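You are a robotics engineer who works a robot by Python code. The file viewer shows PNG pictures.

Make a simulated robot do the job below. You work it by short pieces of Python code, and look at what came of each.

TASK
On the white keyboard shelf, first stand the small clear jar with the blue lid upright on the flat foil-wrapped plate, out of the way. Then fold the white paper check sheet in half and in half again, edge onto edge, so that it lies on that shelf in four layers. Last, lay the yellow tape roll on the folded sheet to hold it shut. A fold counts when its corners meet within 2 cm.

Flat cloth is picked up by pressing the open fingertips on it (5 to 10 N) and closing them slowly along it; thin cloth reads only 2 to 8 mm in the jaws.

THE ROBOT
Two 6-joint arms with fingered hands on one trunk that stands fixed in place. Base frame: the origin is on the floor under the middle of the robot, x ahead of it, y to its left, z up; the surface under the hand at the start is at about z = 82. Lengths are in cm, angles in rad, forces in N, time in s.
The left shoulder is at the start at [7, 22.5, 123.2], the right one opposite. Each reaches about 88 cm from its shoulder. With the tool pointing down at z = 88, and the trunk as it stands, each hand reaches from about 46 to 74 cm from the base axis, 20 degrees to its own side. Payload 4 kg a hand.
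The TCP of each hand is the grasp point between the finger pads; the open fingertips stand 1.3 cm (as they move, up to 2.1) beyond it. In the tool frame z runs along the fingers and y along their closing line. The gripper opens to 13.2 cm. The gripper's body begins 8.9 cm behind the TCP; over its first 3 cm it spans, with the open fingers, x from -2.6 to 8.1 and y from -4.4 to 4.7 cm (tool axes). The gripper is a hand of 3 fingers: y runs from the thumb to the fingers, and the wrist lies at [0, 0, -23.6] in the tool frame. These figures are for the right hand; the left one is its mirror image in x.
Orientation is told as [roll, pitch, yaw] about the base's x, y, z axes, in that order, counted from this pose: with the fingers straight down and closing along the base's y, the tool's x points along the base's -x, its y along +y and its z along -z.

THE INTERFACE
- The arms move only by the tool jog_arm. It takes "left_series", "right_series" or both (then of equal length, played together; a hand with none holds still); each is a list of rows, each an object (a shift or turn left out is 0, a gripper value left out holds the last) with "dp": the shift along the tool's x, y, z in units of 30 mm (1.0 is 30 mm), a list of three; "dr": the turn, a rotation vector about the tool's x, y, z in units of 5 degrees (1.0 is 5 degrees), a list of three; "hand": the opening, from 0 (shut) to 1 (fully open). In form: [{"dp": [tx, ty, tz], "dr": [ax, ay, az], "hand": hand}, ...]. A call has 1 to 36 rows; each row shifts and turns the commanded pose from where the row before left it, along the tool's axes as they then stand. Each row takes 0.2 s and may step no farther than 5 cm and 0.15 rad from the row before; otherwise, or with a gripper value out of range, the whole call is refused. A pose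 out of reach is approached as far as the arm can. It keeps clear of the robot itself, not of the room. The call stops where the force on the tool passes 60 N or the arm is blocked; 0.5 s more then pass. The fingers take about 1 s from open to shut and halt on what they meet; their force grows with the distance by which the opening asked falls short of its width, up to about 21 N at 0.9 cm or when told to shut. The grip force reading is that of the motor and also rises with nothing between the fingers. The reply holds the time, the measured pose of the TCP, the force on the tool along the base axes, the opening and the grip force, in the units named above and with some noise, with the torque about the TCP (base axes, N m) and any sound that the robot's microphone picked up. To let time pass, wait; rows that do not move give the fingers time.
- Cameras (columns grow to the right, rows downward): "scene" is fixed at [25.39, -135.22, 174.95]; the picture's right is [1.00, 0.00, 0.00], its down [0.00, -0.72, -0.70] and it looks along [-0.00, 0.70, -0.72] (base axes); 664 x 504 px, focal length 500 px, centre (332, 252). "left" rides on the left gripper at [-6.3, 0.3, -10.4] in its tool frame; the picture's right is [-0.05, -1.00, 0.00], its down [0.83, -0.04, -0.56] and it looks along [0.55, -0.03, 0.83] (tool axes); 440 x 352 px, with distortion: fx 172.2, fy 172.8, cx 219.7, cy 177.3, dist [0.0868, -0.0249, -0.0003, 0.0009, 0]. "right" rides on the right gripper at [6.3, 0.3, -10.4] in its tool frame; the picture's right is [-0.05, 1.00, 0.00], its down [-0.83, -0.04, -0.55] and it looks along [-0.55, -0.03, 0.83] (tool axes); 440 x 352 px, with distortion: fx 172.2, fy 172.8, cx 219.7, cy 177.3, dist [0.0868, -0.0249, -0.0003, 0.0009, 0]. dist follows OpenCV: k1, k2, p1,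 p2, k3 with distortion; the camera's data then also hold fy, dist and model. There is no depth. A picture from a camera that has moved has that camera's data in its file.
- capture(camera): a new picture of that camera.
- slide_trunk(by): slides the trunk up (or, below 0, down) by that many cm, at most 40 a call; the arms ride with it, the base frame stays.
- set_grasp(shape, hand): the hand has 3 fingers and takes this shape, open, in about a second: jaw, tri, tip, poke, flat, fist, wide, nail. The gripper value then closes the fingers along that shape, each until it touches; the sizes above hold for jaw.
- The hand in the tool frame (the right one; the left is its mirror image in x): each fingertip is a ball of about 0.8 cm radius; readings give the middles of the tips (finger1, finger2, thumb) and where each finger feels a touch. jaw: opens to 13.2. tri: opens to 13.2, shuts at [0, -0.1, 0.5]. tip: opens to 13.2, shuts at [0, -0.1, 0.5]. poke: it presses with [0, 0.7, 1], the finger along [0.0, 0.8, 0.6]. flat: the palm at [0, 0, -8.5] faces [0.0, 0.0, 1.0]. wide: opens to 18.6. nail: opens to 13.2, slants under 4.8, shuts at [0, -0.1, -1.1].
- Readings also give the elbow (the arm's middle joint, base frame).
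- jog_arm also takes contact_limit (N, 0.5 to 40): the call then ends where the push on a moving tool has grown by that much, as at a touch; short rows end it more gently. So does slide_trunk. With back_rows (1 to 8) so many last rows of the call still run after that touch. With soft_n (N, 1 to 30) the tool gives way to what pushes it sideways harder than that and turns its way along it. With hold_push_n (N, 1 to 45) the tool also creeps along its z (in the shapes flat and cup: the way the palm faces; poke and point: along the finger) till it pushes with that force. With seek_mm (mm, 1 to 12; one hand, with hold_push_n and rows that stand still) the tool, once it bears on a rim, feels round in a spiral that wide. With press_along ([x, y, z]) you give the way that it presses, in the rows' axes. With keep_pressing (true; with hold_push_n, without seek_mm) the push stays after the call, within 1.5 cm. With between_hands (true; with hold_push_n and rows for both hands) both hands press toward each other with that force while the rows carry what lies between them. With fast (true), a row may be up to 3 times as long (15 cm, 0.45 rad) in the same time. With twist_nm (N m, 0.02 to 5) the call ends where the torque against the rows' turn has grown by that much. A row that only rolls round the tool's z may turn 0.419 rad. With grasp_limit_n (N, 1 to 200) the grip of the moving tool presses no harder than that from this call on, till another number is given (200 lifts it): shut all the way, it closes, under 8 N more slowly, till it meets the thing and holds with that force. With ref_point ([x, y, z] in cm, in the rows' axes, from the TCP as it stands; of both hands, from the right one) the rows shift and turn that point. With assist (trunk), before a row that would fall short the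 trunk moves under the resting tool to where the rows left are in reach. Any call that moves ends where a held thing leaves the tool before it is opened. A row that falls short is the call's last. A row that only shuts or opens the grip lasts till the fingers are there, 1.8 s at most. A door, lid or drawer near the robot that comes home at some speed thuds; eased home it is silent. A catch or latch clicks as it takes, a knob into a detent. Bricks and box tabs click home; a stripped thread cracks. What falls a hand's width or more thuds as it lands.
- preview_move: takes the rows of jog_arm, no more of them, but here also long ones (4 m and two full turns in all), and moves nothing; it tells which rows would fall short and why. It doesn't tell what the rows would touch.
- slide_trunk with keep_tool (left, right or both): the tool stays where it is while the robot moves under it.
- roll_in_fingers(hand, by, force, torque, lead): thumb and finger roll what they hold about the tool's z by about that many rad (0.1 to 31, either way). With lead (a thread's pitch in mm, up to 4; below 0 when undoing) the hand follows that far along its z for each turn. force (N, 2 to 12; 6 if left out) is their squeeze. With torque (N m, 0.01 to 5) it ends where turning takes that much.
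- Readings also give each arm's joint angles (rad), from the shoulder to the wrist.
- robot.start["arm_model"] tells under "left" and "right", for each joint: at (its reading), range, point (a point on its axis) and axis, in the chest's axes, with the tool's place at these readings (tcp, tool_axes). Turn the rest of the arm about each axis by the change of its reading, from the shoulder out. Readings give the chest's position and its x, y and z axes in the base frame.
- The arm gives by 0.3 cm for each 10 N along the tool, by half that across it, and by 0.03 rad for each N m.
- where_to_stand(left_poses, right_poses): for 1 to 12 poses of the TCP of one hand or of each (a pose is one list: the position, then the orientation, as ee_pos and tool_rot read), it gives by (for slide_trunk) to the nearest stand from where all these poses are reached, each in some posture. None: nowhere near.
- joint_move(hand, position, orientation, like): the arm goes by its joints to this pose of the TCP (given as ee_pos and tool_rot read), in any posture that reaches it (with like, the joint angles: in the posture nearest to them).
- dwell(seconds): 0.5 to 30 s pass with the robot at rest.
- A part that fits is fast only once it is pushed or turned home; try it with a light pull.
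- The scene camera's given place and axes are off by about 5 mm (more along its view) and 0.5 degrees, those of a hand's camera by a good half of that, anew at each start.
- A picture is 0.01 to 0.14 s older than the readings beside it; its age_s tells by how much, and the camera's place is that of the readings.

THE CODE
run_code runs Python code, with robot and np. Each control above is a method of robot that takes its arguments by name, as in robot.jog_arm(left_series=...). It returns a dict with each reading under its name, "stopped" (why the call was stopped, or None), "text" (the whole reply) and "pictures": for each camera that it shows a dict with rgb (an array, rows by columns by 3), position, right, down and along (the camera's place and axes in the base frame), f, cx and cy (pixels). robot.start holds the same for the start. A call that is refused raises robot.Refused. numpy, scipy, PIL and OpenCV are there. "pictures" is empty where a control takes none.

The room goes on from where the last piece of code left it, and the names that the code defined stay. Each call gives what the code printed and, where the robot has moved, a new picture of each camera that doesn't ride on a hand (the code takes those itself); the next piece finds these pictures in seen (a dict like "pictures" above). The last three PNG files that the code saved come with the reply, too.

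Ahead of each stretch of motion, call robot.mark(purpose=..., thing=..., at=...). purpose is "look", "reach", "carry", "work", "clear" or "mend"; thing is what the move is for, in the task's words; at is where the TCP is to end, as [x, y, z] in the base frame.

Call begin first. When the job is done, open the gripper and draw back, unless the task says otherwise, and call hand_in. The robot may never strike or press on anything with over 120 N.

Request:
begin()

```text
The code runs in /workdir/runs/start0.
time: 0.0
left_ee_pos: [65.87, 22.52, 104.0]
left_tool_rot: [0.001, 0.001, -0.002]
left_force: [-0.5, -0.6, -0.1]
left_moment: [0.02, 0.05, 0.01]
left_gripper_width: 13.22
left_grasp_force: 0.0
left_shape: jaw
left_fingertips: [[-1.16, 7.42, 0.53], [1.18, 7.47, 0.56], [0.04, -7.56, 0.45]]
left_joint angles: [2.248, 0.0, 0.0, 1.162, 0.0, -1.07, 1.571]
left_elbow: [34.01, 22.6, 141.01]
right_ee_pos: [41.11, -45.97, 96.02]
right_tool_rot: [-0.008, 0.073, 0.003]
right_force: [0.0, 0.0, 0.4]
right_moment: [-0.07, -0.03, 0.0]
right_gripper_width: 13.18
right_grasp_force: 0.0
right_shape: jaw
right_fingertips: [[1.21, 7.37, 0.45], [-1.13, 7.41, 0.55], [0.01, -7.46, 0.44]]
right_joint angles: [3.002, 1.487, 0.0, 1.946, 1.611, 1.463, 1.946]
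right_elbow: [10.19, -54.57, 125.06]
trunk travel left (down, up): [-76.5, 7.5]
chest position: [2.36, 0.01, 123.13]
chest axes: [[0.9998, 0.0004, -0.0191], [-0.0004, 1.0, 0.0001], [0.0191, -0.0001, 0.9998]]
at 0 s; pictures: scene
```

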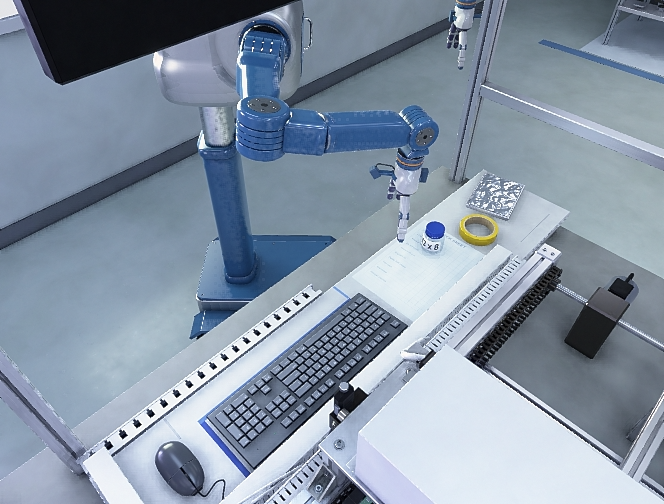

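```python
from PIL import Image
import cv2, json
def show(p,name,scale=2,crop=None):
    im=Image.fromarray(p['rgb'] if isinstance(p,dict) else p)
    if crop: im=im.crop(crop)
    im=im.resize((int(im.width*scale),int(im.height*scale)),Image.LANCZOS)
    im.save(name)
print({k:v for k,v in robot.start.items() if k not in('pictures','text')})
S=robot.start['pictures']['scene']
print({k:v for k,v in S.items() if k!='rgb'})
r=robot.capture(camera='left'); L0=r['pictures']['left']
print({k:v for k,v in L0.items() if k!='rgb'})
r=robot.capture(camera='right'); R0=r['pictures']['right']
print({k:v for k,v in R0.items() if k!='rgb'})
show(S,'s.png',4,(320,140,600,370))
show(L0,'l.png',2.5);show(R0,'r.png',2.5)
```

```text
{'stopped': None, 'time': 0.0, 'left_ee_pos': [65.87, 22.52, 104.0], 'left_tool_rot': [0.001, 0.001, -0.002], 'left_force': [-0.5, -0.6, -0.1], 'left_moment': [0.02, 0.05, 0.01], 'left_gripper_width': 13.22, 'left_grasp_force': 0.0, 'left_shape': 'jaw', 'left_fingertips': [[-1.16, 7.42, 0.53], [1.18, 7.47, 0.56], [0.04, -7.56, 0.45]], 'left_joint angles': [2.248, 0.0, 0.0, 1.162, 0.0, -1.07, 1.571], 'left_elbow': [34.01, 22.6, 141.01], 'right_ee_pos': [41.11, -45.97, 96.02], 'right_tool_rot': [-0.008, 0.073, 0.003], 'right_force': [0.0, 0.0, 0.4], 'right_moment': [-0.07, -0.03, 0.0], 'right_gripper_width': 13.18, 'right_grasp_force': 0.0, 'right_shape': 'jaw', 'right_fingertips': [[1.21, 7.37, 0.45], [-1.13, 7.41, 0.55], [0.01, -7.46, 0.44]], 'right_joint angles': [3.002, 1.487, 0.0, 1.946, 1.611, 1.463, 1.946], 'right_elbow': [10.19, -54.57, 125.06], 'trunk travel left (down, up)': [-76.5, 7.5], 'chest position': [2.36, 0.01, 123.13], 'chest axes': [[0.9998, 0.0004, -0.0191], [-0.0004, 1.0, 0.0001], [0.0191, -0.0001, 0.9998]], 'arm_model': {'left': {'at': [2.24851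, -0.00017, 0.0, 1.16204, 0.00017, -1.06936, 1.5708], 'range': [[-1.15192, 2.96706], [-0.40143, 2.56563], [0.0, 0.0], [0.03491, 2.51327], [-2.86234, 2.86234], [-2.00713, 2.00713], [-3.00197, 3.00197]], 'point': [[4.64, 15.51, 0.13], [4.64, 22.51, 0.13], [12.07, 22.51, 6.34], [31.31, 22.51, 18.53], [41.73, 22.51, 16.66], [61.02, 22.51, 6.98], [61.22, 22.51, 1.48]], 'axis': [[0.0, -1.0, 0.0001], [-0.6418, 0.0001, 0.7669], [0.0, 0.0, 0.0], [0.0001, 1.0, 0.0], [-0.8938, 0.0001, 0.4485], [0.0, -1.0, 0.0001], [-0.0362, 0.0001, 0.9993]], 'slides': [False, False, False, False, False, False, False], 'tcp': [61.88, 22.5, -16.64], 'tool_axes': [[-0.9993, 0.0001, -0.0362], [0.0001, 1.0, -0.0001], [0.0362, -0.0001, -0.9993]]}, 'right': {'at': [3.00232, 1.48702, 0.0, 1.94657, 1.61042, 1.46241, 1.94657], 'range': [[-1.15192, 2.96706], [-0.40143, 2.56563], [0.0, 0.0], [0.03491, 2.51327], [-2.86234, 2.86234], [-2.00713, 2.00713], [-3.00197, 3.00197]], 'point': [[4.64, -15.49, 0.14], [4.64, -22.49, 0.14], [4.74, -32.13, 0.94], [7.95, -54.63, 2.46], [18.41, -53.7, 1.12], [38.27, -45.8, -1.95], [38.08, -45.84, -7.45]], 'axis': [[0.0, -1.0, 0.0001], [0.9928, 0.0, -0.1198], [0.0, 0.0, 0.0], [0.1194, 0.0837, 0.9893], [0.9198, 0.3658, -0.142], [-0.3687, 0.9295, 0.0058], [-0.0338, -0.0071, -0.9994]], 'slides': [False, False, False, False, False, False, False], 'tcp': [37.47, -45.97, -25.57], 'tool_axes': [[-0.9994, -0.0019, 0.0338], [-0.0021, 1.0, -0.007], [-0.0338, -0.0071, -0.9994]]}}}
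{'position': array([  25.39, -135.22,  174.95]), 'right': array([1.   , 0.001, 0.   ]), 'down': array([ 7.000e-04, -7.168e-01, -6.973e-01]), 'along': array([-7.000e-04,  6.973e-01, -7.168e-01]), 'f': 500.4, 'cx': 332.0, 'cy': 252.0, 'age_s': 0.049}
{'position': array([ 72.12,  22.84, 114.3 ]), 'right': array([ 5.300e-02, -9.986e-01,  4.000e-04]), 'down': array([-0.8296, -0.0438,  0.5567]), 'along': array([-0.5559, -0.0299, -0.8307]), 'f': 172.2, 'cx': 219.7, 'cy': 177.3, 'fy': 172.8, 'dist': array([ 0.0868, -0.0249, -0.0003,  0.0009,  0.    ]), 'model': 'radial', 'age_s': 0.05}
{'position': array([ 35.64, -45.58, 106.79]), 'right': array([ 0.05  ,  0.9986, -0.0109]), 'down': array([ 0.8681, -0.0381,  0.4949]), 'along': array([ 0.4938, -0.0341, -0.8689]), 'f': 172.2, 'cx': 219.7, 'cy': 177.3, 'fy': 172.8, 'dist': array([ 0.0868, -0.0249, -0.0003,  0.0009,  0.    ]), 'model': 'radial', 'age_s': 0.042}
at 0 s; pictures: s.png, l.png, r.png
```

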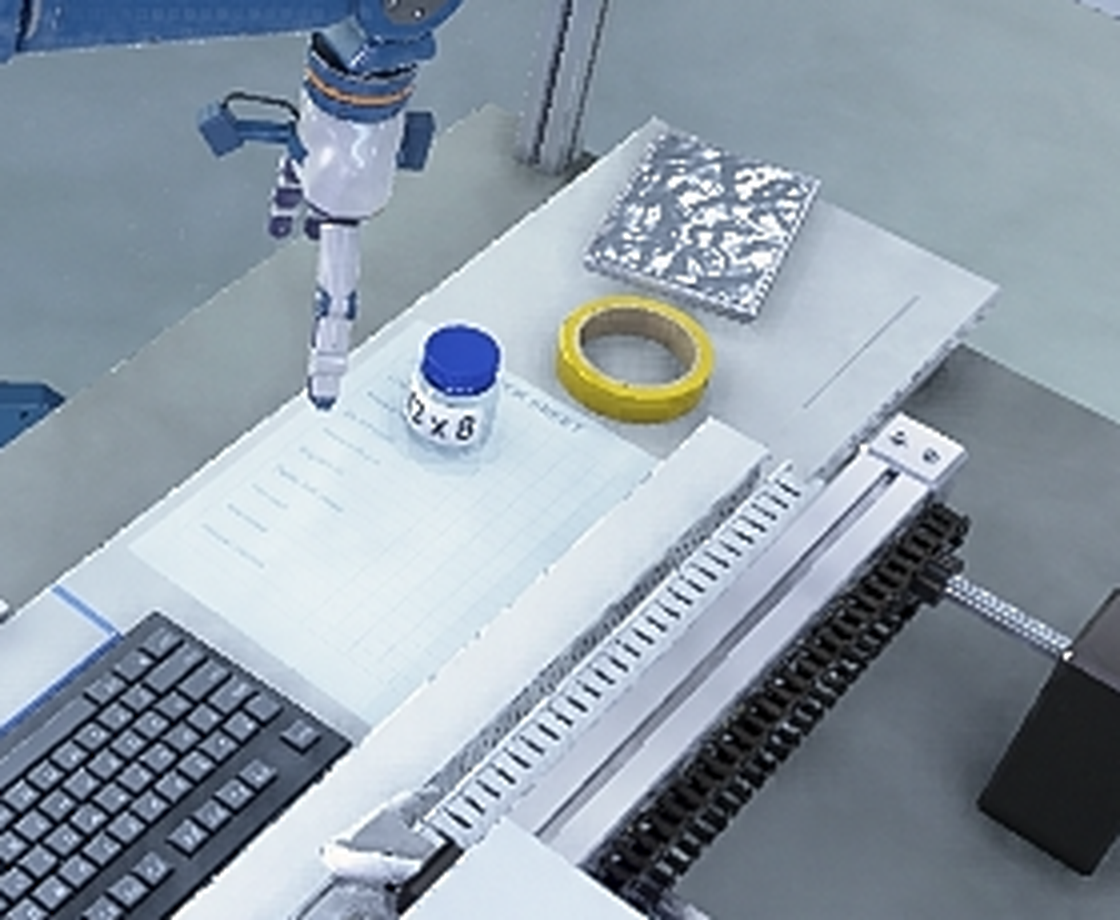

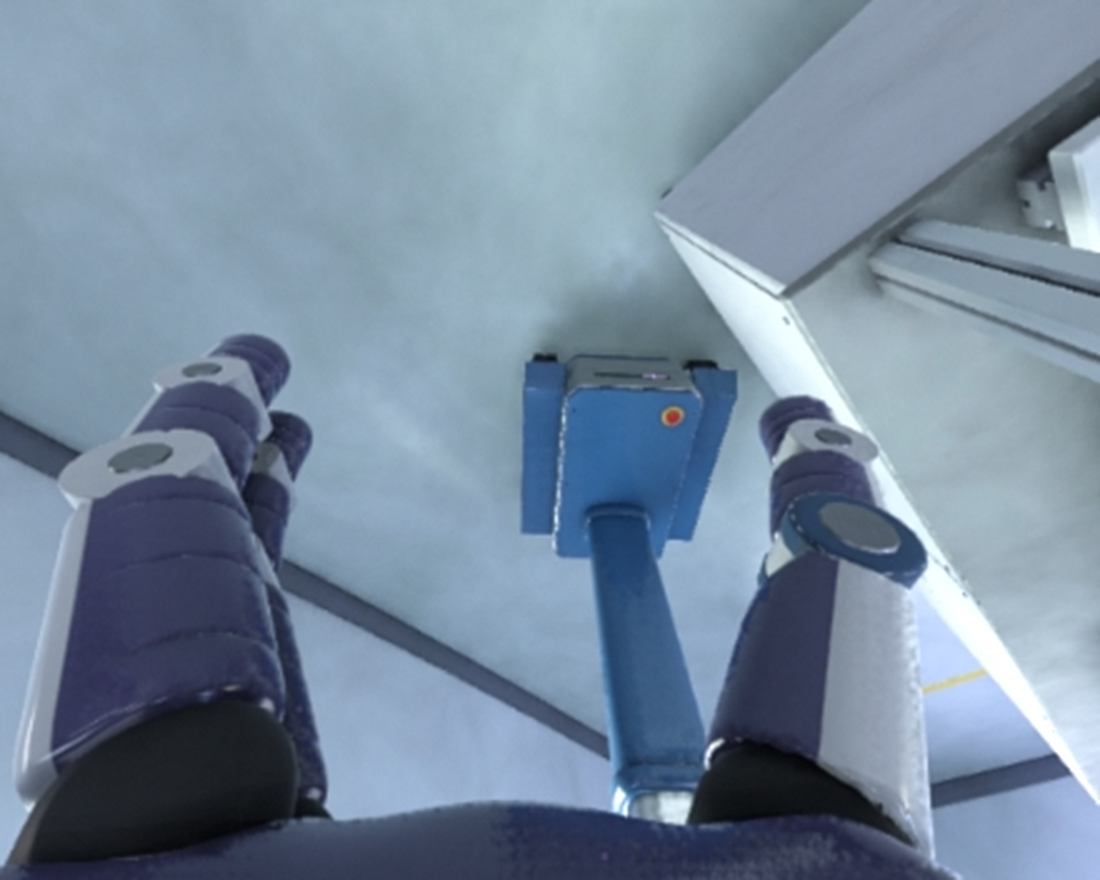

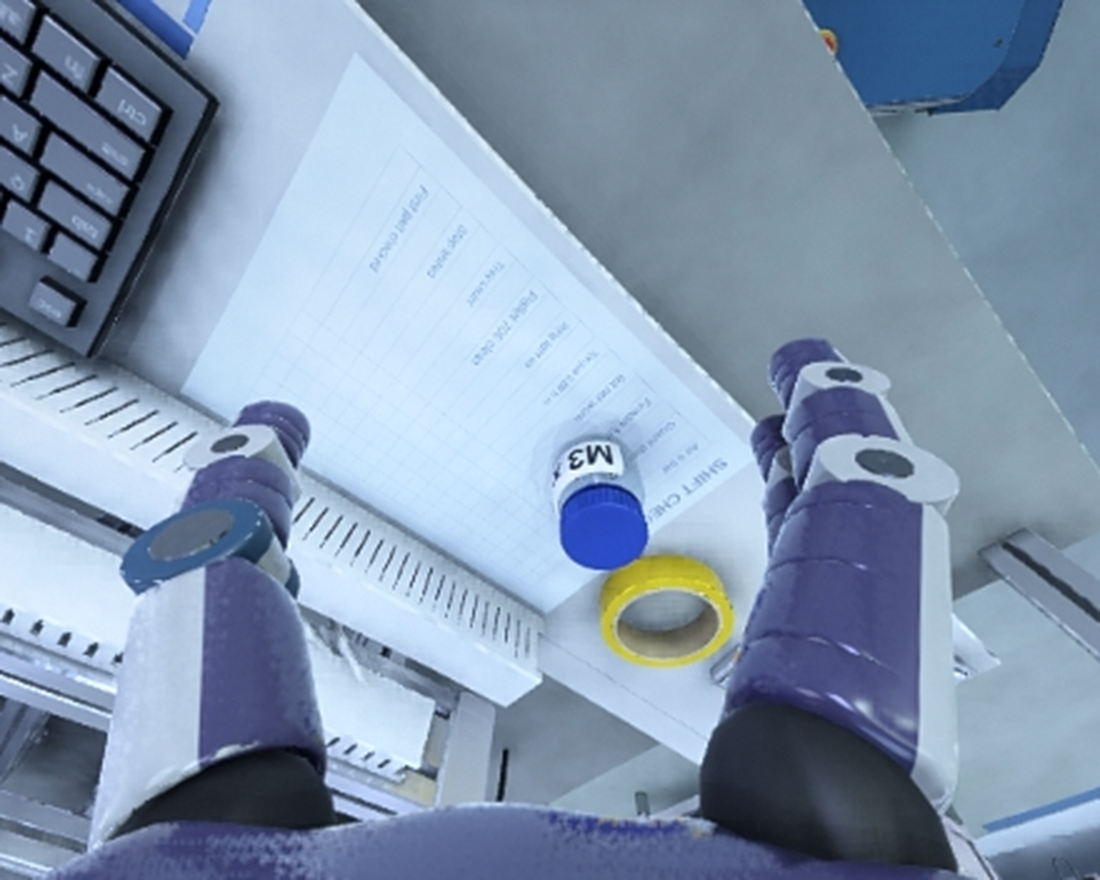

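```python
from scipy.spatial.transform import Rotation as Rot
def ray(c,u,v):
    if 'dist' in c:
        K=np.array([[c['f'],0,c['cx']],[0,c['fy'],c['cy']],[0,0,1.]])
        p=cv2.undistortPointsIter(np.array([[[u,v]]],float),K,np.array(c['dist'],float),None,None,(3,100,1e-9))[0,0]
    else: p=np.array([(u-c['cx'])/c['f'],(v-c['cy'])/c['f']])
    d=c['right']*p[0]+c['down']*p[1]+c['along']
    return np.array(c['position'],float),d/np.linalg.norm(d)
def onz(c,u,v,z):
    o,d=ray(c,u,v); return o+d*(z-o[2])/d[2]
def proj(c,P):
    P=np.atleast_2d(np.array(P,float))-c['position']
    x=P@c['right']/(P@c['along']); y=P@c['down']/(P@c['along'])
    if 'dist' in c:
        k1,k2,p1,p2,k3=c['dist']; r2=x*x+y*y; f=1+k1*r2+k2*r2**2+k3*r2**3
        x,y=x*f+2*p1*x*y+p2*(r2+2*x*x), y*f+p1*(r2+2*y*y)+2*p2*x*y
    return np.stack([c['cx']+c['f']*x,c['cy']+c.get('fy',c['f'])*y],1)
def tri(*obs):
    A=np.zeros((3,3));b=np.zeros(3);rs=[]
    for c,u,v in obs:
        o,d=ray(c,u,v);M=np.eye(3)-np.outer(d,d);A+=M;b+=M@o;rs.append((o,M))
    P=np.linalg.solve(A,b)
    return P.round(2),[round(float(np.linalg.norm(M@(P-o))),2) for o,M in rs]
def s4(x,y): return (S,320+(x+.5)/4-.5,140+(y+.5)/4-.5)
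def r25(x,y,c=None): return (c or R0,(x+.5)/2.5-.5,(y+.5)/2.5-.5)
print('paper near-right',tri(s4(128,547),r25(357,52)))
print('lid',tri(s4(462,350),r25(604,534)))
print('tape top',tri(s4(636,345),r25(667,622)))
print('keyboard corner',tri(s4(157,612),r25(218,100)))
for z in (80,81,82):
    print(z,[onz(*o,z).round(1) for o in (s4(128,547),r25(357,52),s4(421,320),r25(183,390),r25(545,612))])
def ortho(c,z,x0,x1,y0,y1,ppc=15,fr=None):
    # picture of plane z: columns along +u, rows along -v of frame fr (origin, u, v)
    us=np.arange(x0,x1,1/ppc);vs=np.arange(y1,y0,-1/ppc)
    U,V=np.meshgrid(us,vs)
    o,eu,ev=fr if fr is not None else (np.zeros(2),np.array([1.,0]),np.array([0,1.]))
    P=np.zeros(U.shape+(3,));P[...,:2]=o+U[...,None]*eu+V[...,None]*ev;P[...,2]=z
    q=proj(c,P.reshape(-1,3)).reshape(U.shape+(2,)).astype(np.float32)
    Pc=P-c['position'];a=Pc@c['along'];rr=np.hypot(Pc@c['right'],Pc@c['down'])/np.maximum(a,1e-6)
    q[(a<=0)|(rr>1.9)]=-10
    im=cv2.remap(np.ascontiguousarray(c['rgb']),q[...,0],q[...,1],cv2.INTER_CUBIC)
    for x in range(int(np.ceil(x0/5))*5,int(x1)+1,5):
        X=int((x-x0)*ppc);cv2.line(im,(X,0),(X,8),(255,0,0),1);cv2.putText(im,str(x),(X-8,22),0,0.45,(255,0,0),1)
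        for y in range(int(np.ceil(y0/5))*5,int(y1)+1,5):
            cv2.circle(im,(X,int((y1-y)*ppc)),1,(255,0,0),-1)
    for y in range(int(np.ceil(y0/5))*5,int(y1)+1,5):
        Y=int((y1-y)*ppc);cv2.line(im,(0,Y),(8,Y),(255,0,0),1);cv2.putText(im,str(y),(10,Y+4),0,0.45,(255,0,0),1)
    return im
Image.fromarray(ortho(S,82,15,95,-80,0,12)).save('o1.png')
Image.fromarray(ortho(R0,82,15,95,-80,0,12)).save('o2.png')
show(S,'s.png',2)
```

```text
paper near-right (array([ 30.32, -53.61,  82.38]), [0.18, 0.18])
lid (array([ 50.96, -43.68,  89.66]), [0.12, 0.12])
tape top (array([ 63.84, -38.36,  84.99]), [0.25, 0.25])
keyboard corner (array([ 31.83, -59.5 ,  83.29]), [0.15, 0.15])
80 [array([ 30.3, -51.4,  80. ]), array([ 30. , -54.4,  80. ]), array([ 51.5, -30.1,  80. ]), array([ 45.8, -70.2,  80. ]), array([ 68.3, -48. ,  80. ])]
81 [array([ 30.2, -52.3,  81. ]), array([ 30.2, -54.1,  81. ]), array([ 51.2, -31.2,  81. ]), array([ 45.4, -69.3,  81. ]), array([ 67.1, -47.9,  81. ])]
82 [array([ 30.2, -53.2,  82. ]), array([ 30.4, -53.8,  82. ]), array([ 51. , -32.3,  82. ]), array([ 45.1, -68.3,  82. ]), array([ 65.8, -47.8,  82. ])]
at 0 s; pictures: o1.png, o2.png, s.png
```

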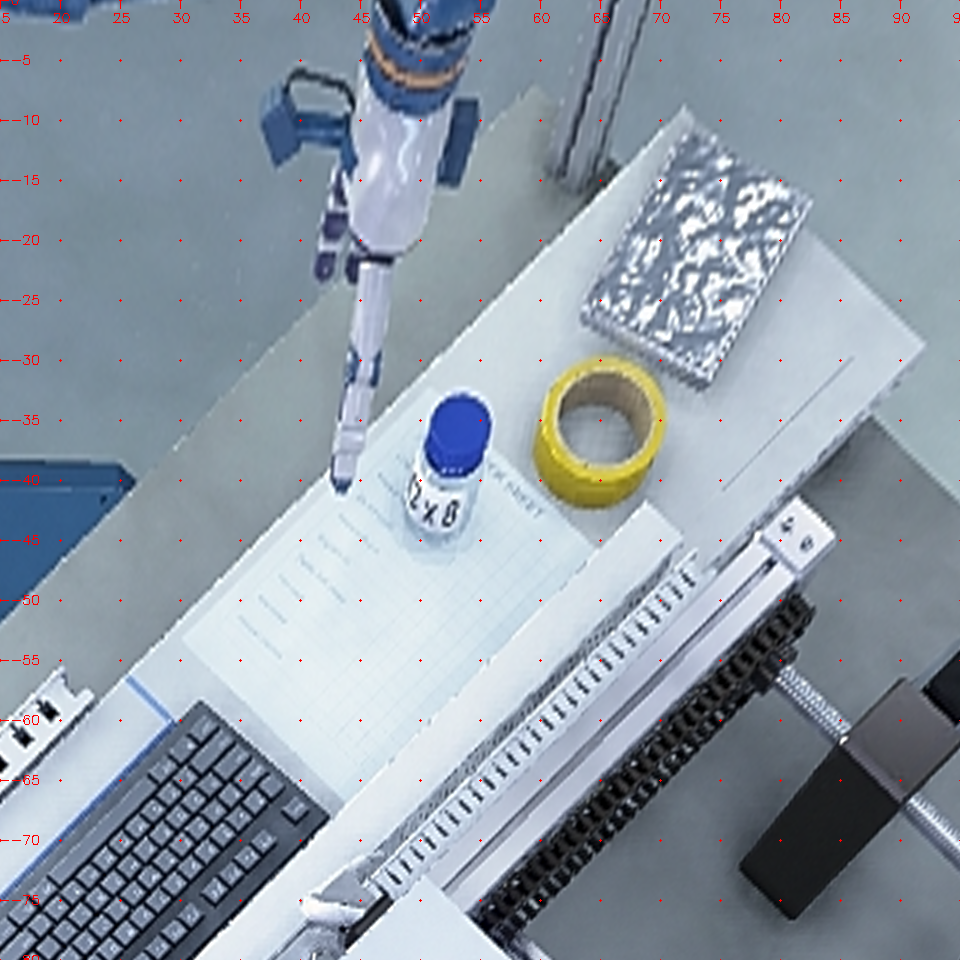

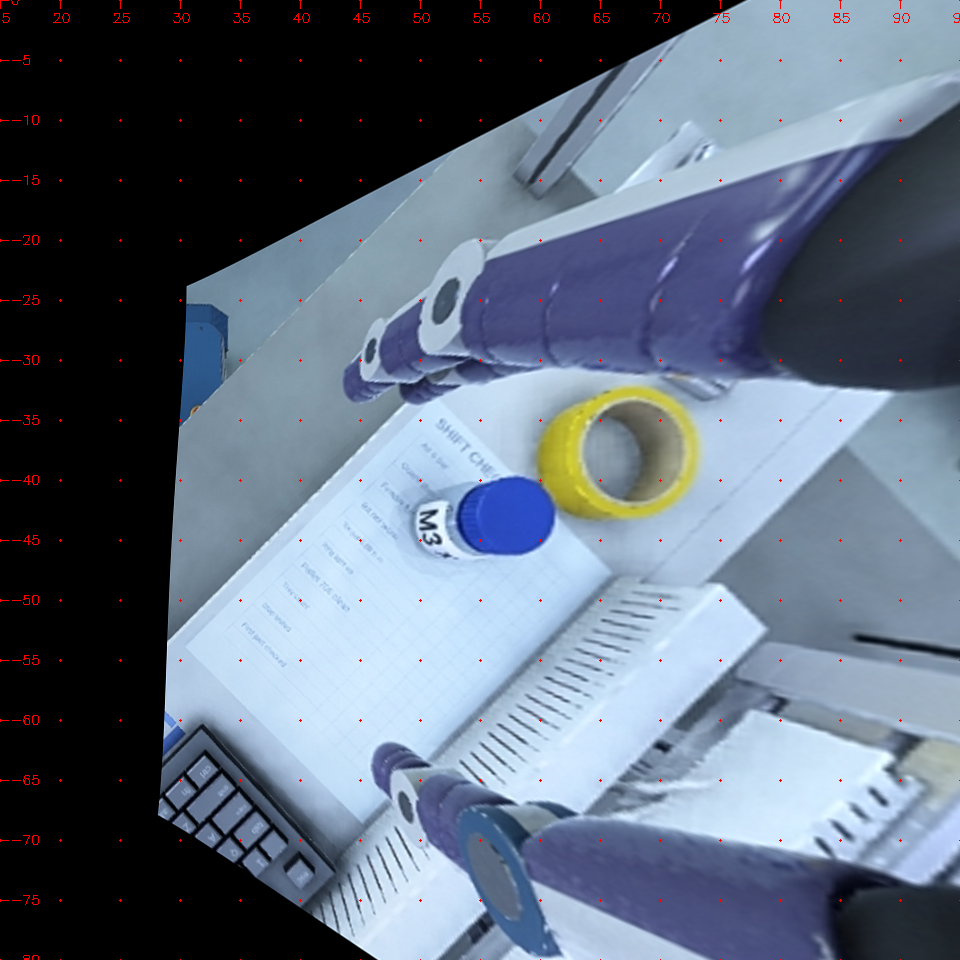

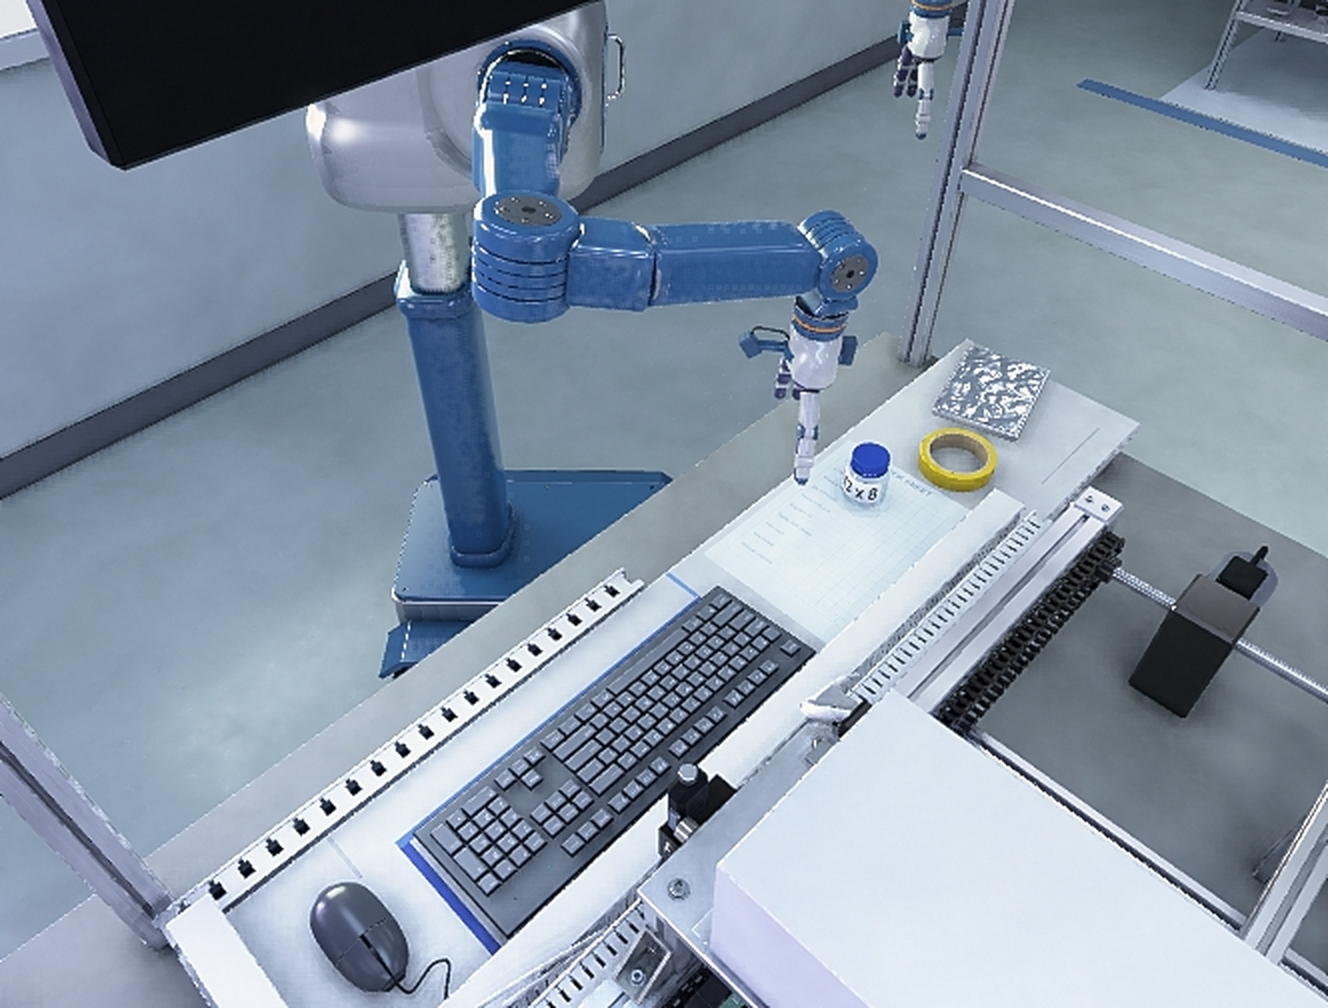

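```python
from scipy.optimize import least_squares
np.set_printoptions(suppress=True,precision=2,linewidth=150)
R00=np.diag([-1.,1,-1])
def Rof(rpy): return Rot.from_euler('xyz',rpy).as_matrix()@R00
def rpyof(R): return Rot.from_matrix(R@R00.T).as_euler('xyz')
AM=robot.start['arm_model']
def fk(q,chest,axes,side='right',pts=False):
    m=AM[side];R=np.eye(3);t=np.zeros(3);P=[]
    for i in range(7):
        a=np.array(m['axis'][i],float);p=np.array(m['point'][i],float)
        P.append(R@p+t)
        if np.linalg.norm(a)<.1: continue
        Ri=Rot.from_rotvec(a/np.linalg.norm(a)*(q[i]-m['at'][i])).as_matrix()
        t=t+R@(p-Ri@p);R=R@Ri
    C=np.array(axes).T
    tcp=C@(R@np.array(m['tcp'])+t)+chest; Rt=C@R@np.array(m['tool_axes']).T
    if pts: return tcp,Rt,[C@p+chest for p in P]
    return tcp,Rt
st=robot.start
print(fk(st['right_joint angles'],st['chest position'],st['chest axes'],pts=True), Rof(st['right_tool_rot']))
def s2(x,y): return (S,(x+.5)/2-.5,(y+.5)/2-.5)
print('post base',tri(s4(550,165),r25(1005,545),r25(885,262,L0)))
print('shelf corner',tri(s4(655,118),r25(1001,662)), tri(s4(655,118),r25(1050,150,L0)))
print('duct top near end',tri(s4(712,418),r25(543,677)))
print('duct top far end',tri(s4(770,452),r25(505,707)))
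print('plate',[onz(*s4(*p),83.6).round(1) for p in ((665,132),(820,178),(750,312),(583,262))])
show(R0,'r1.png',7,(180,160,320,290))
show(R0,'r2.png',7,(0,80,150,220))
show(S,'s.png',8,(400,160,560,300))
```

```text
(array([ 39.33, -45.95,  96.84]), array([[-1.  , -0.  , -0.05],
       [-0.  ,  1.  , -0.01],
       [ 0.05, -0.01, -1.  ]]), [array([  7.01, -15.48, 123.18]), array([  7.01, -22.48, 123.18]), array([  7.13, -32.12, 123.98]), array([ 10.38, -54.62, 125.43]), array([ 20.81, -53.69, 123.89]), array([ 40.61, -45.79, 120.44]), array([ 40.31, -45.83, 114.94])]) [[-1.   -0.   -0.07]
 [-0.    1.   -0.01]
 [ 0.07 -0.01 -1.  ]]
post base (array([65.72, -5.76, 74.73]), [0.17, 0.61, 0.62])
shelf corner (array([ 71.58, -10.47,  82.67]), [0.31, 0.31]) (array([72.7 , -7.55, 80.92]), [0.13, 0.13])
duct top near end (array([ 66.1 , -47.72,  87.57]), [0.22, 0.22])
duct top far end (array([ 68.9 , -50.78,  87.84]), [0.11, 0.11])
plate [array([ 71.6, -13. ,  83.6]), array([ 81.8, -18.5,  83.6]), array([ 73.1, -33.2,  83.6]), array([ 62.7, -28. ,  83.6])]
at 0 s; pictures: r1.png, r2.png, s.png
```

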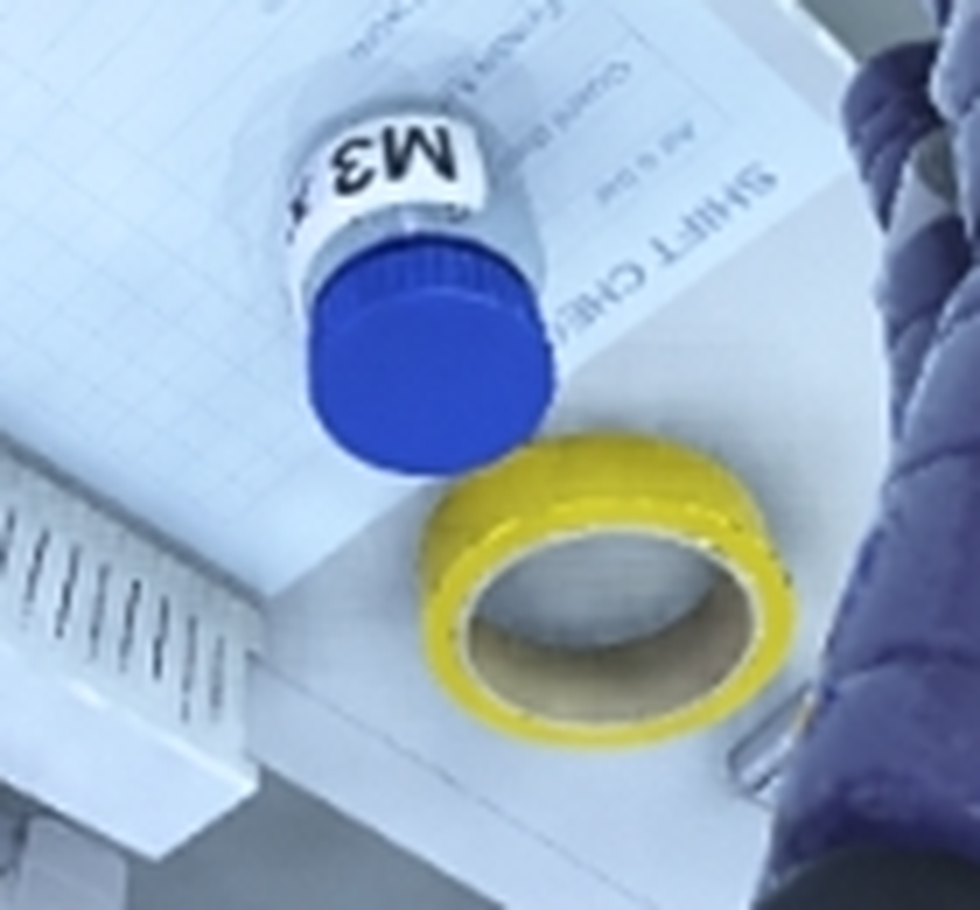

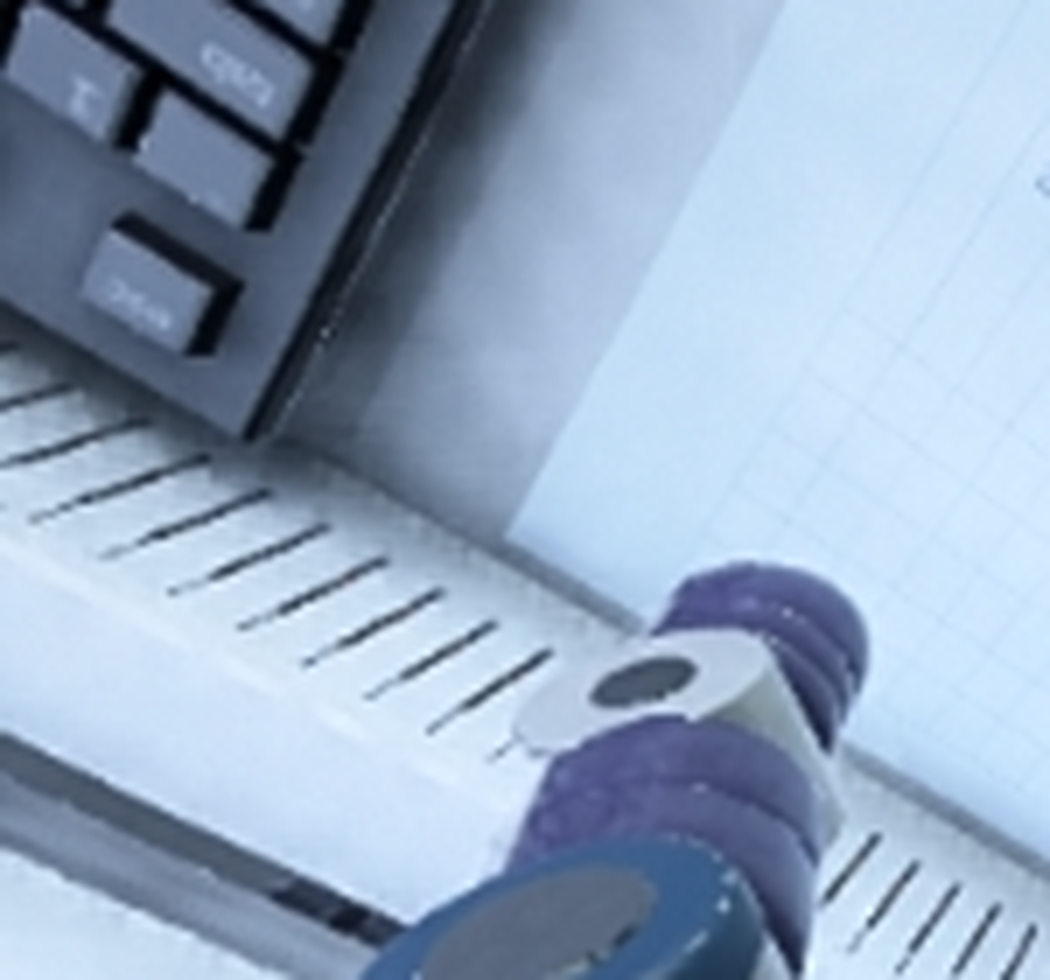

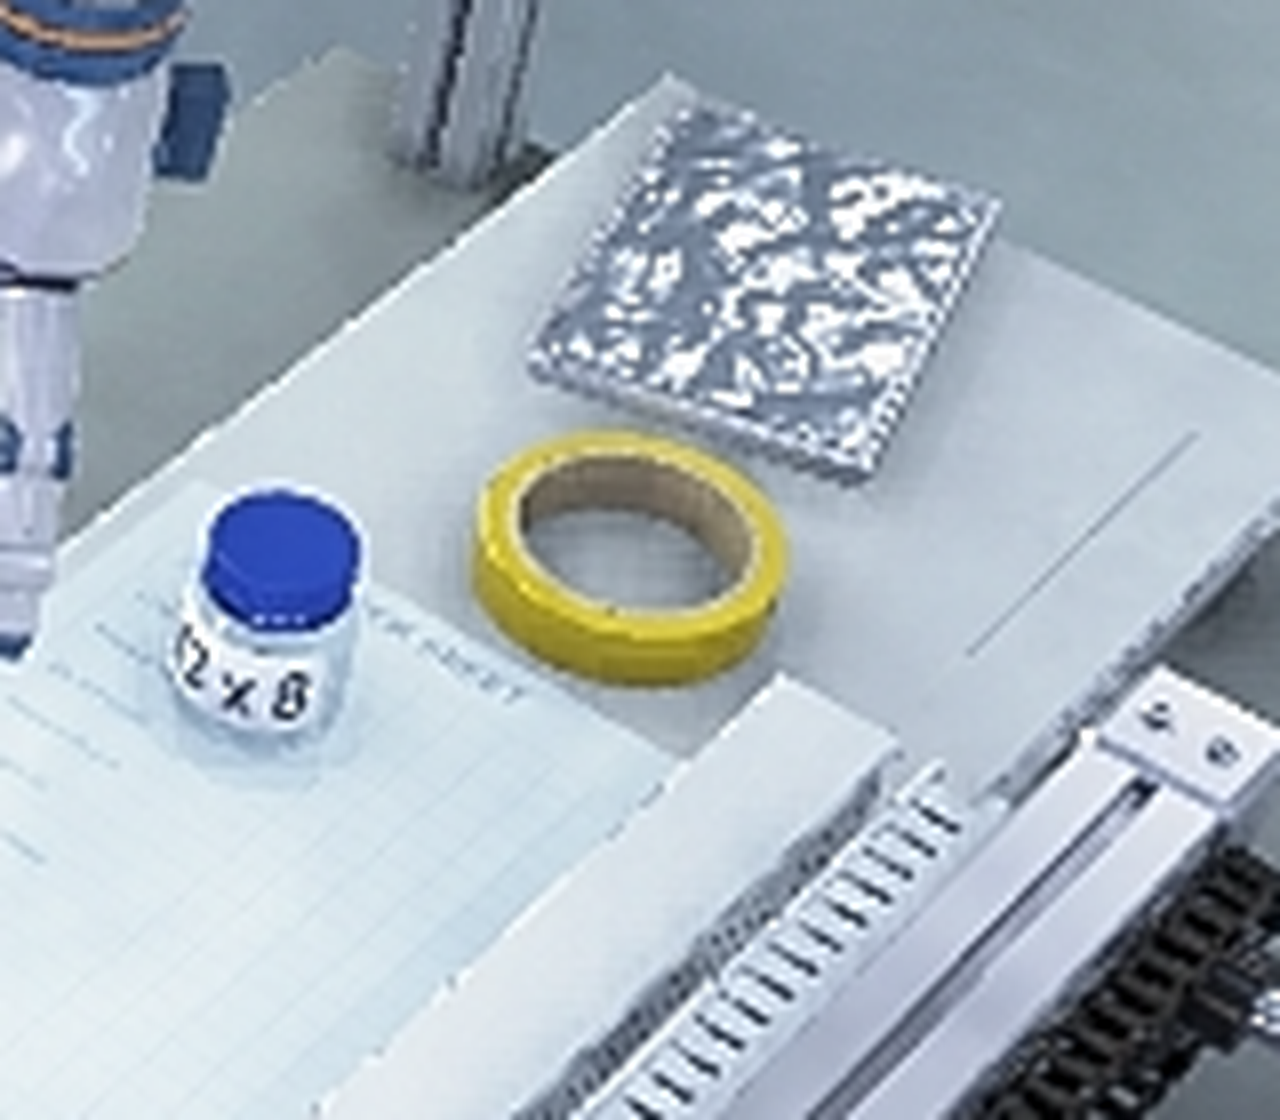

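```python
LEAN=Rot.from_euler('y',0.0191).as_matrix()
def FK(q,dz=0,side='right'):
    t,R,P=fk(q,np.array(st['chest position'])+[0,0,dz],st['chest axes'],side,True)
    return LEAN@t,LEAN@R,[LEAN@p for p in P]
print(FK(st['right_joint angles'])[:2],st['right_ee_pos']); print(FK(st['left_joint angles'],0,'left')[0],st['left_ee_pos'])
IDX=[0,1,3,4,5,6]
def IK(p,R,q0,dz=0,side='right'):
    rg=np.array(AM[side]['range'])[IDX]
    def f(x):
        q=np.zeros(7);q[IDX]=x;t,Rt,_=FK(q,dz,side)
        return np.r_[t-p,20*Rot.from_matrix(Rt@R.T).as_rotvec()]
    x0=np.clip(np.array(q0)[IDX],rg[:,0]+1e-3,rg[:,1]-1e-3)
    s=least_squares(f,x0,bounds=(rg[:,0],rg[:,1]),max_nfev=60)
    q=np.zeros(7);q[IDX]=s.x
    return q,float(np.linalg.norm(s.fun))
EU=np.array([1,1,0])/2**.5; EV=np.array([-1,1,0])/2**.5; EZ=np.array([0,0,1.])
O=np.array([30.4,-53.7,0])   # sheet corner by the keyboard, front
def W(u,v,z): return O+u*EU+v*EV+z*EZ
def UV(P): P=np.array(P,float); return np.array([(P-O)@EU,(P-O)@EV,P[2]])
q0=st['right_joint angles']
for dz in (7,0,-8):
  print('dz',dz)
  for nm,p in dict(jar=[51,-43.6,85.5],plate=[71.5,-24,87],plateup=[70,-24,93],tape=[63.8,-38.4,84],A=W(1,-1,83.5),AD=W(1,-10,83.5),AB=W(15,-1,83.5),B=W(29,-1,83.5),BC=W(29,-10,83.5),mid=W(15,-10,95)).items():
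    q,e=IK(np.array(p,float),Rof([0,0,0]),[2.3,.8,0,1.5,1,1,1.5],dz)
    print(nm,q,round(e,2),FK(q,dz)[2][3])
print(UV([51,-43.6,0]),UV([63.8,-38.4,0]),UV([66.1,-47.7,87.6]),UV([31.8,-59.5,83]),UV([65.7,-5.8,75]))
FR=(O[:2],EU[:2],EV[:2])
Image.fromarray(ortho(S,82.3,-25,65,-35,20,13,FR)).save('o1.png')
Image.fromarray(ortho(R0,82.3,-10,45,-30,10,20,FR)).save('o2.png')
```

```text
(array([ 41.17, -45.95,  96.07]), array([[-1.  , -0.  , -0.07],
       [-0.  ,  1.  , -0.01],
       [ 0.07, -0.01, -1.  ]])) [41.11, -45.97, 96.02]
[ 65.88  22.55 104.05] [65.87, 22.52, 104.0]
dz 7
jar [1.96 0.6  0.   1.49 2.64 0.43 1.47] 0.0 [ 35.5  -40.56 136.83]
plate [ 1.6  -0.05  0.    0.67  2.86  0.84  1.81] 4.54 [ 41.72 -20.71 127.21]
plateup [ 1.82 -0.05  0.    0.96  2.86  0.78  1.82] 4.54 [ 41.52 -20.71 134.58]
tape [1.73 0.25 0.   1.06 2.86 0.58 1.55] 2.99 [ 40.83 -30.58 131.34]
A [2.4  1.57 0.   1.7  1.46 0.89 1.74] 2.2 [ 11.69 -54.73 127.95]
AD [2.1  1.21 0.   1.42 2.16 0.58 1.3 ] 0.0 [ 20.81 -52.7  132.84]
AB [2.04 0.84 0.   1.78 1.86 0.35 2.05] 0.0 [ 30.08 -46.58 136.69]
B [1.9  0.33 0.   1.58 2.8  0.3  1.58] 0.0 [ 39.41 -33.04 136.58]
BC [1.81 0.37 0.   1.26 2.86 0.49 1.45] 1.38 [ 39.48 -34.23 133.52]
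mid [2.35 0.94 0.   1.6  2.17 0.74 1.61] 0.0 [ 25.31 -48.57 140.9 ]
dz 0
jar [2.19 0.67 0.   1.61 2.43 0.57 1.62] 0.0 [ 31.99 -42.5  134.71]
plate [ 1.79 -0.06  0.    0.84  2.86  0.87  1.8 ] 4.8 [ 41.53 -20.57 126.32]
plateup [ 1.98 -0.06  0.    1.04  2.86  0.85  1.8 ] 5.02 [ 40.29 -20.55 132.47]
tape [1.91 0.29 0.   1.17 2.86 0.67 1.5 ] 2.16 [ 39.63 -31.81 129.81]
A [2.62 1.57 0.   1.71 1.51 1.22 1.72] 5.1 [ 11.95 -54.73 121.47]
AD [2.67 1.57 0.   1.49 1.62 1.12 1.47] 1.05 [ 12.03 -54.73 121.61]
AB [2.36 1.05 0.   1.91 1.71 0.66 2.06] 0.0 [ 22.88 -50.52 131.97]
B [2.11 0.38 0.   1.71 2.64 0.4  1.7 ] 0.0 [ 36.82 -34.42 135.38]
BC [1.98 0.43 0.   1.33 2.86 0.62 1.4 ] 0.06 [ 37.66 -35.85 131.37]
mid [2.59 1.01 0.   1.65 2.08 0.96 1.66] 0.0 [ 21.18 -49.82 135.75]
dz -8
jar [2.42 0.73 0.   1.68 2.34 0.75 1.68] 0.0 [ 27.64 -43.92 130.83]
plate [ 1.95 -0.06  0.    0.91  2.86  0.96  1.79] 5.32 [ 40.38 -20.38 123.56]
plateup [ 2.11 -0.07  0.    1.04  2.86  0.99  1.78] 5.68 [ 38.6  -20.36 128.48]
tape [2.08 0.33 0.   1.22 2.86 0.8  1.47] 1.37 [ 37.56 -32.77 126.84]
A [2.87 1.57 0.   1.71 1.55 1.55 1.72] 7.14 [ 12.1  -54.73 114.16]
AD [2.91 1.57 0.   1.47 1.61 1.43 1.46] 2.85 [ 12.14 -54.73 114.28]
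AB [2.79 1.36 0.   2.   1.6  1.15 2.03] 0.0 [ 14.47 -54.03 120.16]
B [2.34 0.42 0.   1.79 2.58 0.55 1.74] 0.0 [ 32.86 -35.58 132.87]
BC [2.19 0.46 0.   1.42 2.76 0.74 1.47] 0.0 [ 34.81 -36.8  128.77]
mid [2.79 1.01 0.   1.65 2.11 1.16 1.64] 0.0 [ 18.28 -49.75 129.97]
[21.71 -7.42  0.  ] [ 34.44 -12.8    0.  ] [ 29.49 -21.    87.6 ] [-3.11 -5.09 83.  ] [58.83  8.91 75.  ]
at 0 s; pictures: o1.png, o2.png
```

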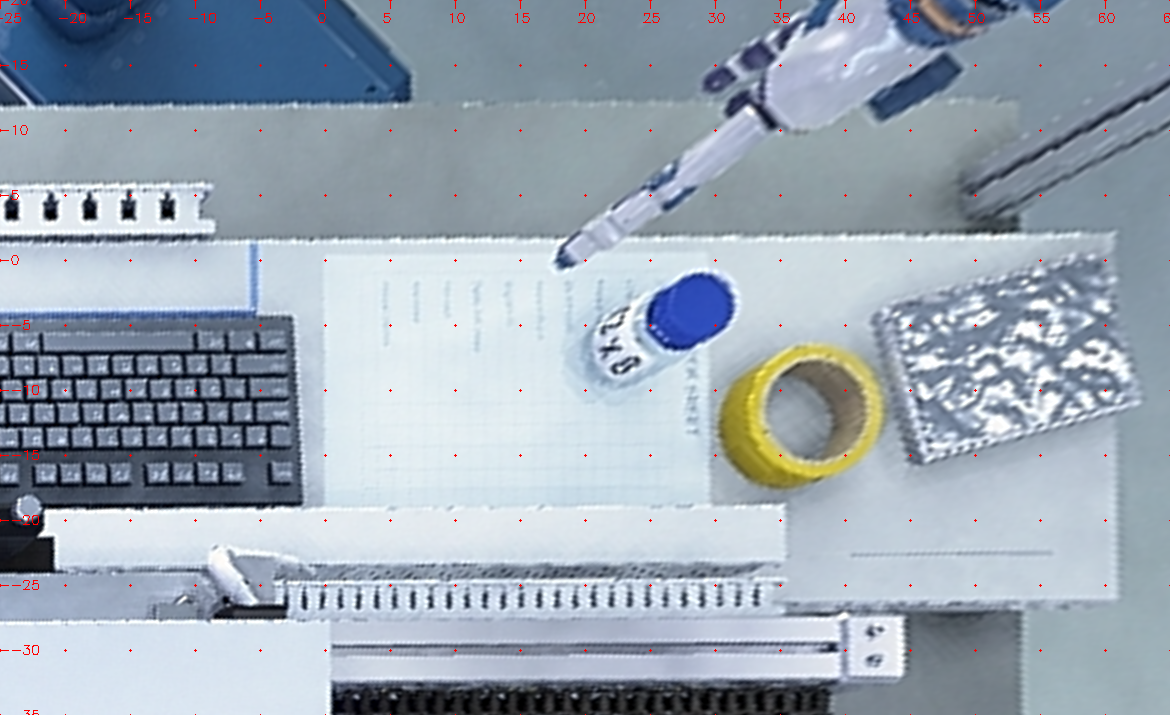

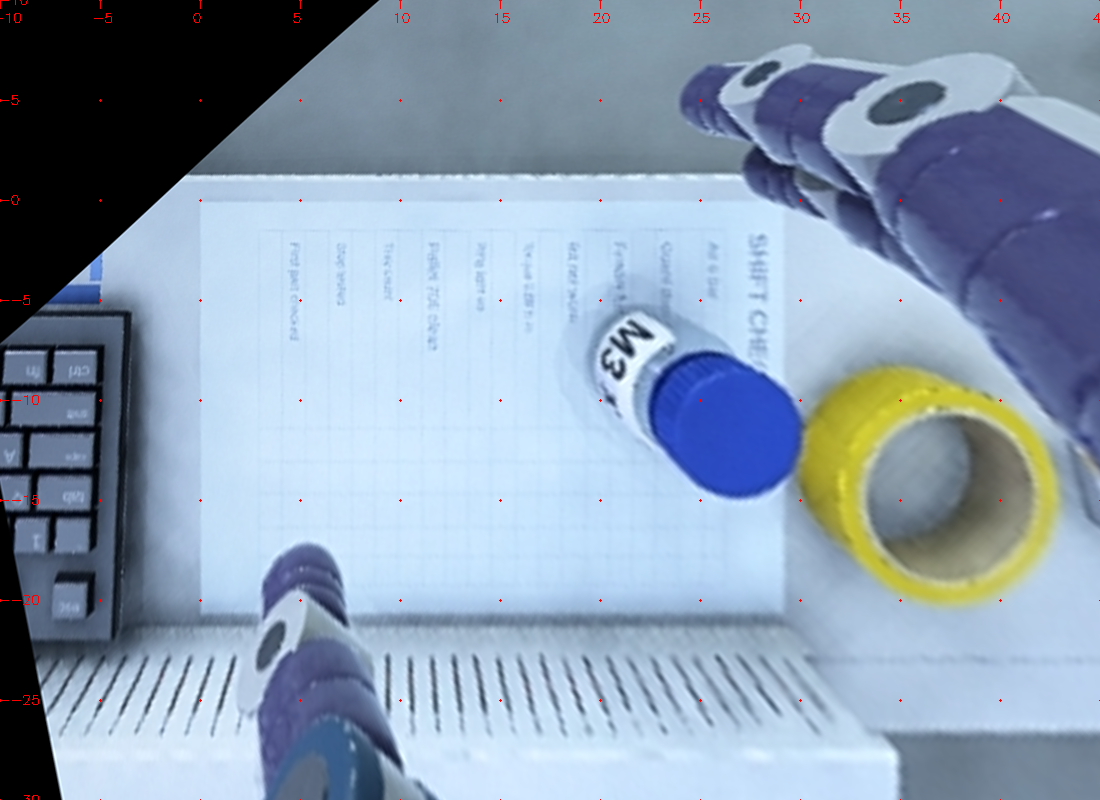

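```python
def frame(z,y):
    z=np.array(z,float);z/=np.linalg.norm(z);y=np.array(y,float);y-=z*(y@z);y/=np.linalg.norm(y)
    return np.stack([np.cross(y,z),y,z],1)
def rv(ax,deg): return Rot.from_rotvec(np.array(ax,float)/np.linalg.norm(ax)*np.radians(deg)).as_matrix()
def sols(p,R,dz=0):
    out=[]
    for q5,q6 in ((1.5,1),(-1.5,-1),(0,-1),(0,1),(1.5,-1),(-1.5,1)):
        for q7 in (-1.5,1.5):
            q,e=IK(p,R,[2.1,.6,0,1.5,q5,q6,q7],dz)
            if e<.3 and not any(np.abs(q-o).max()<.1 for o in out): out.append(q)
    return out
def follow(path,q,dz=0):
    Q=[];E=[]
    for p,R in path:
        q,e=IK(p,R,q,dz);Q.append(q);E.append(e)
    return np.array(Q),np.array(E)
def report(nm,path,dz=0):
    ss=sols(*path[0],dz)
    if not ss: print(nm,'no start')
    for q in ss:
        Q,E=follow(path,q,dz);el=max(FK(x,dz)[2][3][2] for x in Q)
        print(nm,'dz',dz,'start',Q[0][IDX],'end',Q[-1][IDX],'maxerr %.1f'%E.max(),'first bad',int(np.argmax(E>.3)) if E.max()>.3 else None,'elbow z %.0f'%el)
for sg in (1,-1):
    # a: roll fold from the front
    pa=[(W(15-13*np.cos(t),2,83+11*np.sin(t)),rv(EU,-15)@rv(EV,np.degrees(t))@frame(-EV,sg*EZ)) for t in np.linspace(0,np.pi,10)]
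    pa=[(p,rv(EU,30)@R) for p,R in pa]
    print(pa[0][1][:,2])
    report('a%d'%sg,pa)
    pb=[(W(22,-6.5+9*np.cos(t),83+8*np.sin(t)),rv(EU,20+np.degrees(t)*120/180)@frame(-EV,sg*EZ)) for t in np.linspace(0,np.pi,10)]
    report('b%d'%sg,pb)
    pc=[(W(15-13*np.cos(t),-10,83.5+11*np.sin(t)),rv(EV,np.degrees(t)/3)@frame(-EZ,sg*EU)) for t in np.linspace(0,np.pi,10)]
    report('c%d'%sg,pc,5)
```

```text
[ 0.68 -0.68 -0.26]
a1 dz 0 start [ 2.13  2.4   2.13 -1.1   1.14 -1.07] end [ 1.59 -0.26  1.92  0.99  1.5  -2.84] maxerr 4.8 first bad 4 elbow z 128
a1 dz 0 start [ 2.13  2.4   2.13  2.04 -1.14  2.07] end [ 2.58  2.57  2.25  2.68 -0.86 -1.89] maxerr 10.9 first bad 5 elbow z 114
b1 dz 0 start [ 1.59 -0.09  2.09  0.81  1.57  0.39] end [ 1.83  0.54  0.94  2.86  1.26 -2.83] maxerr 13.5 first bad 7 elbow z 139
b1 dz 0 start [ 1.59 -0.09  2.09 -2.33 -1.57 -2.75] end [ 1.35  0.56  0.19 -2.83  1.74 -2.95] maxerr 13.3 first bad 2 elbow z 138
c1 dz 5 start [2.22 1.27 1.47 2.   0.67 2.19] end [1.21 0.05 0.19 2.43 1.63 2.44] maxerr 4.1 first bad 8 elbow z 140
c1 dz 5 start [ 2.22  1.27  1.47 -1.15 -0.67 -0.95] end [ 1.21  0.05  0.19 -0.71 -1.63 -0.7 ] maxerr 4.0 first bad 8 elbow z 140
[ 0.68 -0.68 -0.26]
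a-1 dz 0 start [ 2.13  2.4   2.13 -1.1   1.14  2.07] end [ 2.58  2.57  2.25 -0.46  0.86 -1.89] maxerr 10.9 first bad 5 elbow z 114
a-1 dz 0 start [ 2.13  2.4   2.13  2.04 -1.14 -1.07] end [ 1.61  0.53  2.13  2.86 -1.75 -3.  ] maxerr 11.9 first bad 4 elbow z 127
b-1 dz 0 start [ 1.59 -0.09  2.09  0.81  1.57 -2.75] end [ 1.35  0.56  0.19  0.31 -1.74 -2.94] maxerr 10.5 first bad 2 elbow z 138
b-1 dz 0 start [ 1.59 -0.09  2.09 -2.33 -1.57  0.39] end [ 1.35  0.56  0.19  0.31 -1.74 -2.94] maxerr 8.1 first bad 8 elbow z 139
c-1 dz 5 start [ 2.22  1.27  1.46  2.    0.67 -0.95] end [ 1.21  0.05  0.19  2.43  1.63 -0.7 ] maxerr 4.1 first bad 8 elbow z 140
c-1 dz 5 start [ 2.22  1.27  1.47 -1.14 -0.67  2.19] end [ 1.21  0.05  0.19 -0.71 -1.63  2.44] maxerr 4.0 first bad 8 elbow z 140
at 0 s; pictures: none, as the robot has not moved
```

```python
m=AM['right']
def FKc(q):
    return fk(q,np.zeros(3),np.eye(3),'right',True)
t0,Rz0,P0=FKc(np.zeros(7))
print(t0,Rz0,P0)
SH=np.array([4.64,-22.49,.14]);L1=np.linalg.norm(P0[3]-SH);fa=P0[5]-P0[3];L2=np.linalg.norm(fa)
print(L1,L2,fa,P0[3]-SH)
for i in (0,1,3,4,5,6):
    q=np.zeros(7);q[i]=.1;print(i,Rot.from_matrix(FKc(q)[1]@Rz0.T).as_rotvec()*10)
```

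```text
[  6.32 -22.51 -87.47] [[-0.    1.    0.02]
 [ 1.    0.   -0.  ]
 [-0.    0.02 -1.  ]] [array([  4.64, -15.49,   0.14]), array([  4.64, -22.49,   0.14]), array([  4.82, -22.5 ,  -9.53]), array([  2.25, -22.5 , -32.16]), array([  5.45, -22.5 , -42.26]), array([  5.86, -22.5 , -63.84]), array([  5.97, -22.5 , -69.35])]
32.39179757682049 31.88656890260451 [  3.61  -0.01 -31.68] [ -2.39  -0.01 -32.3 ]
0 [-0. -1.  0.]
1 [-1.    0.   -0.02]
3 [-0.  1. -0.]
4 [ 0.02 -0.   -1.  ]
5 [ 0. -1.  0.]
6 [ 0.02 -0.   -1.  ]
at 0 s; pictures: none, as the robot has not moved
```

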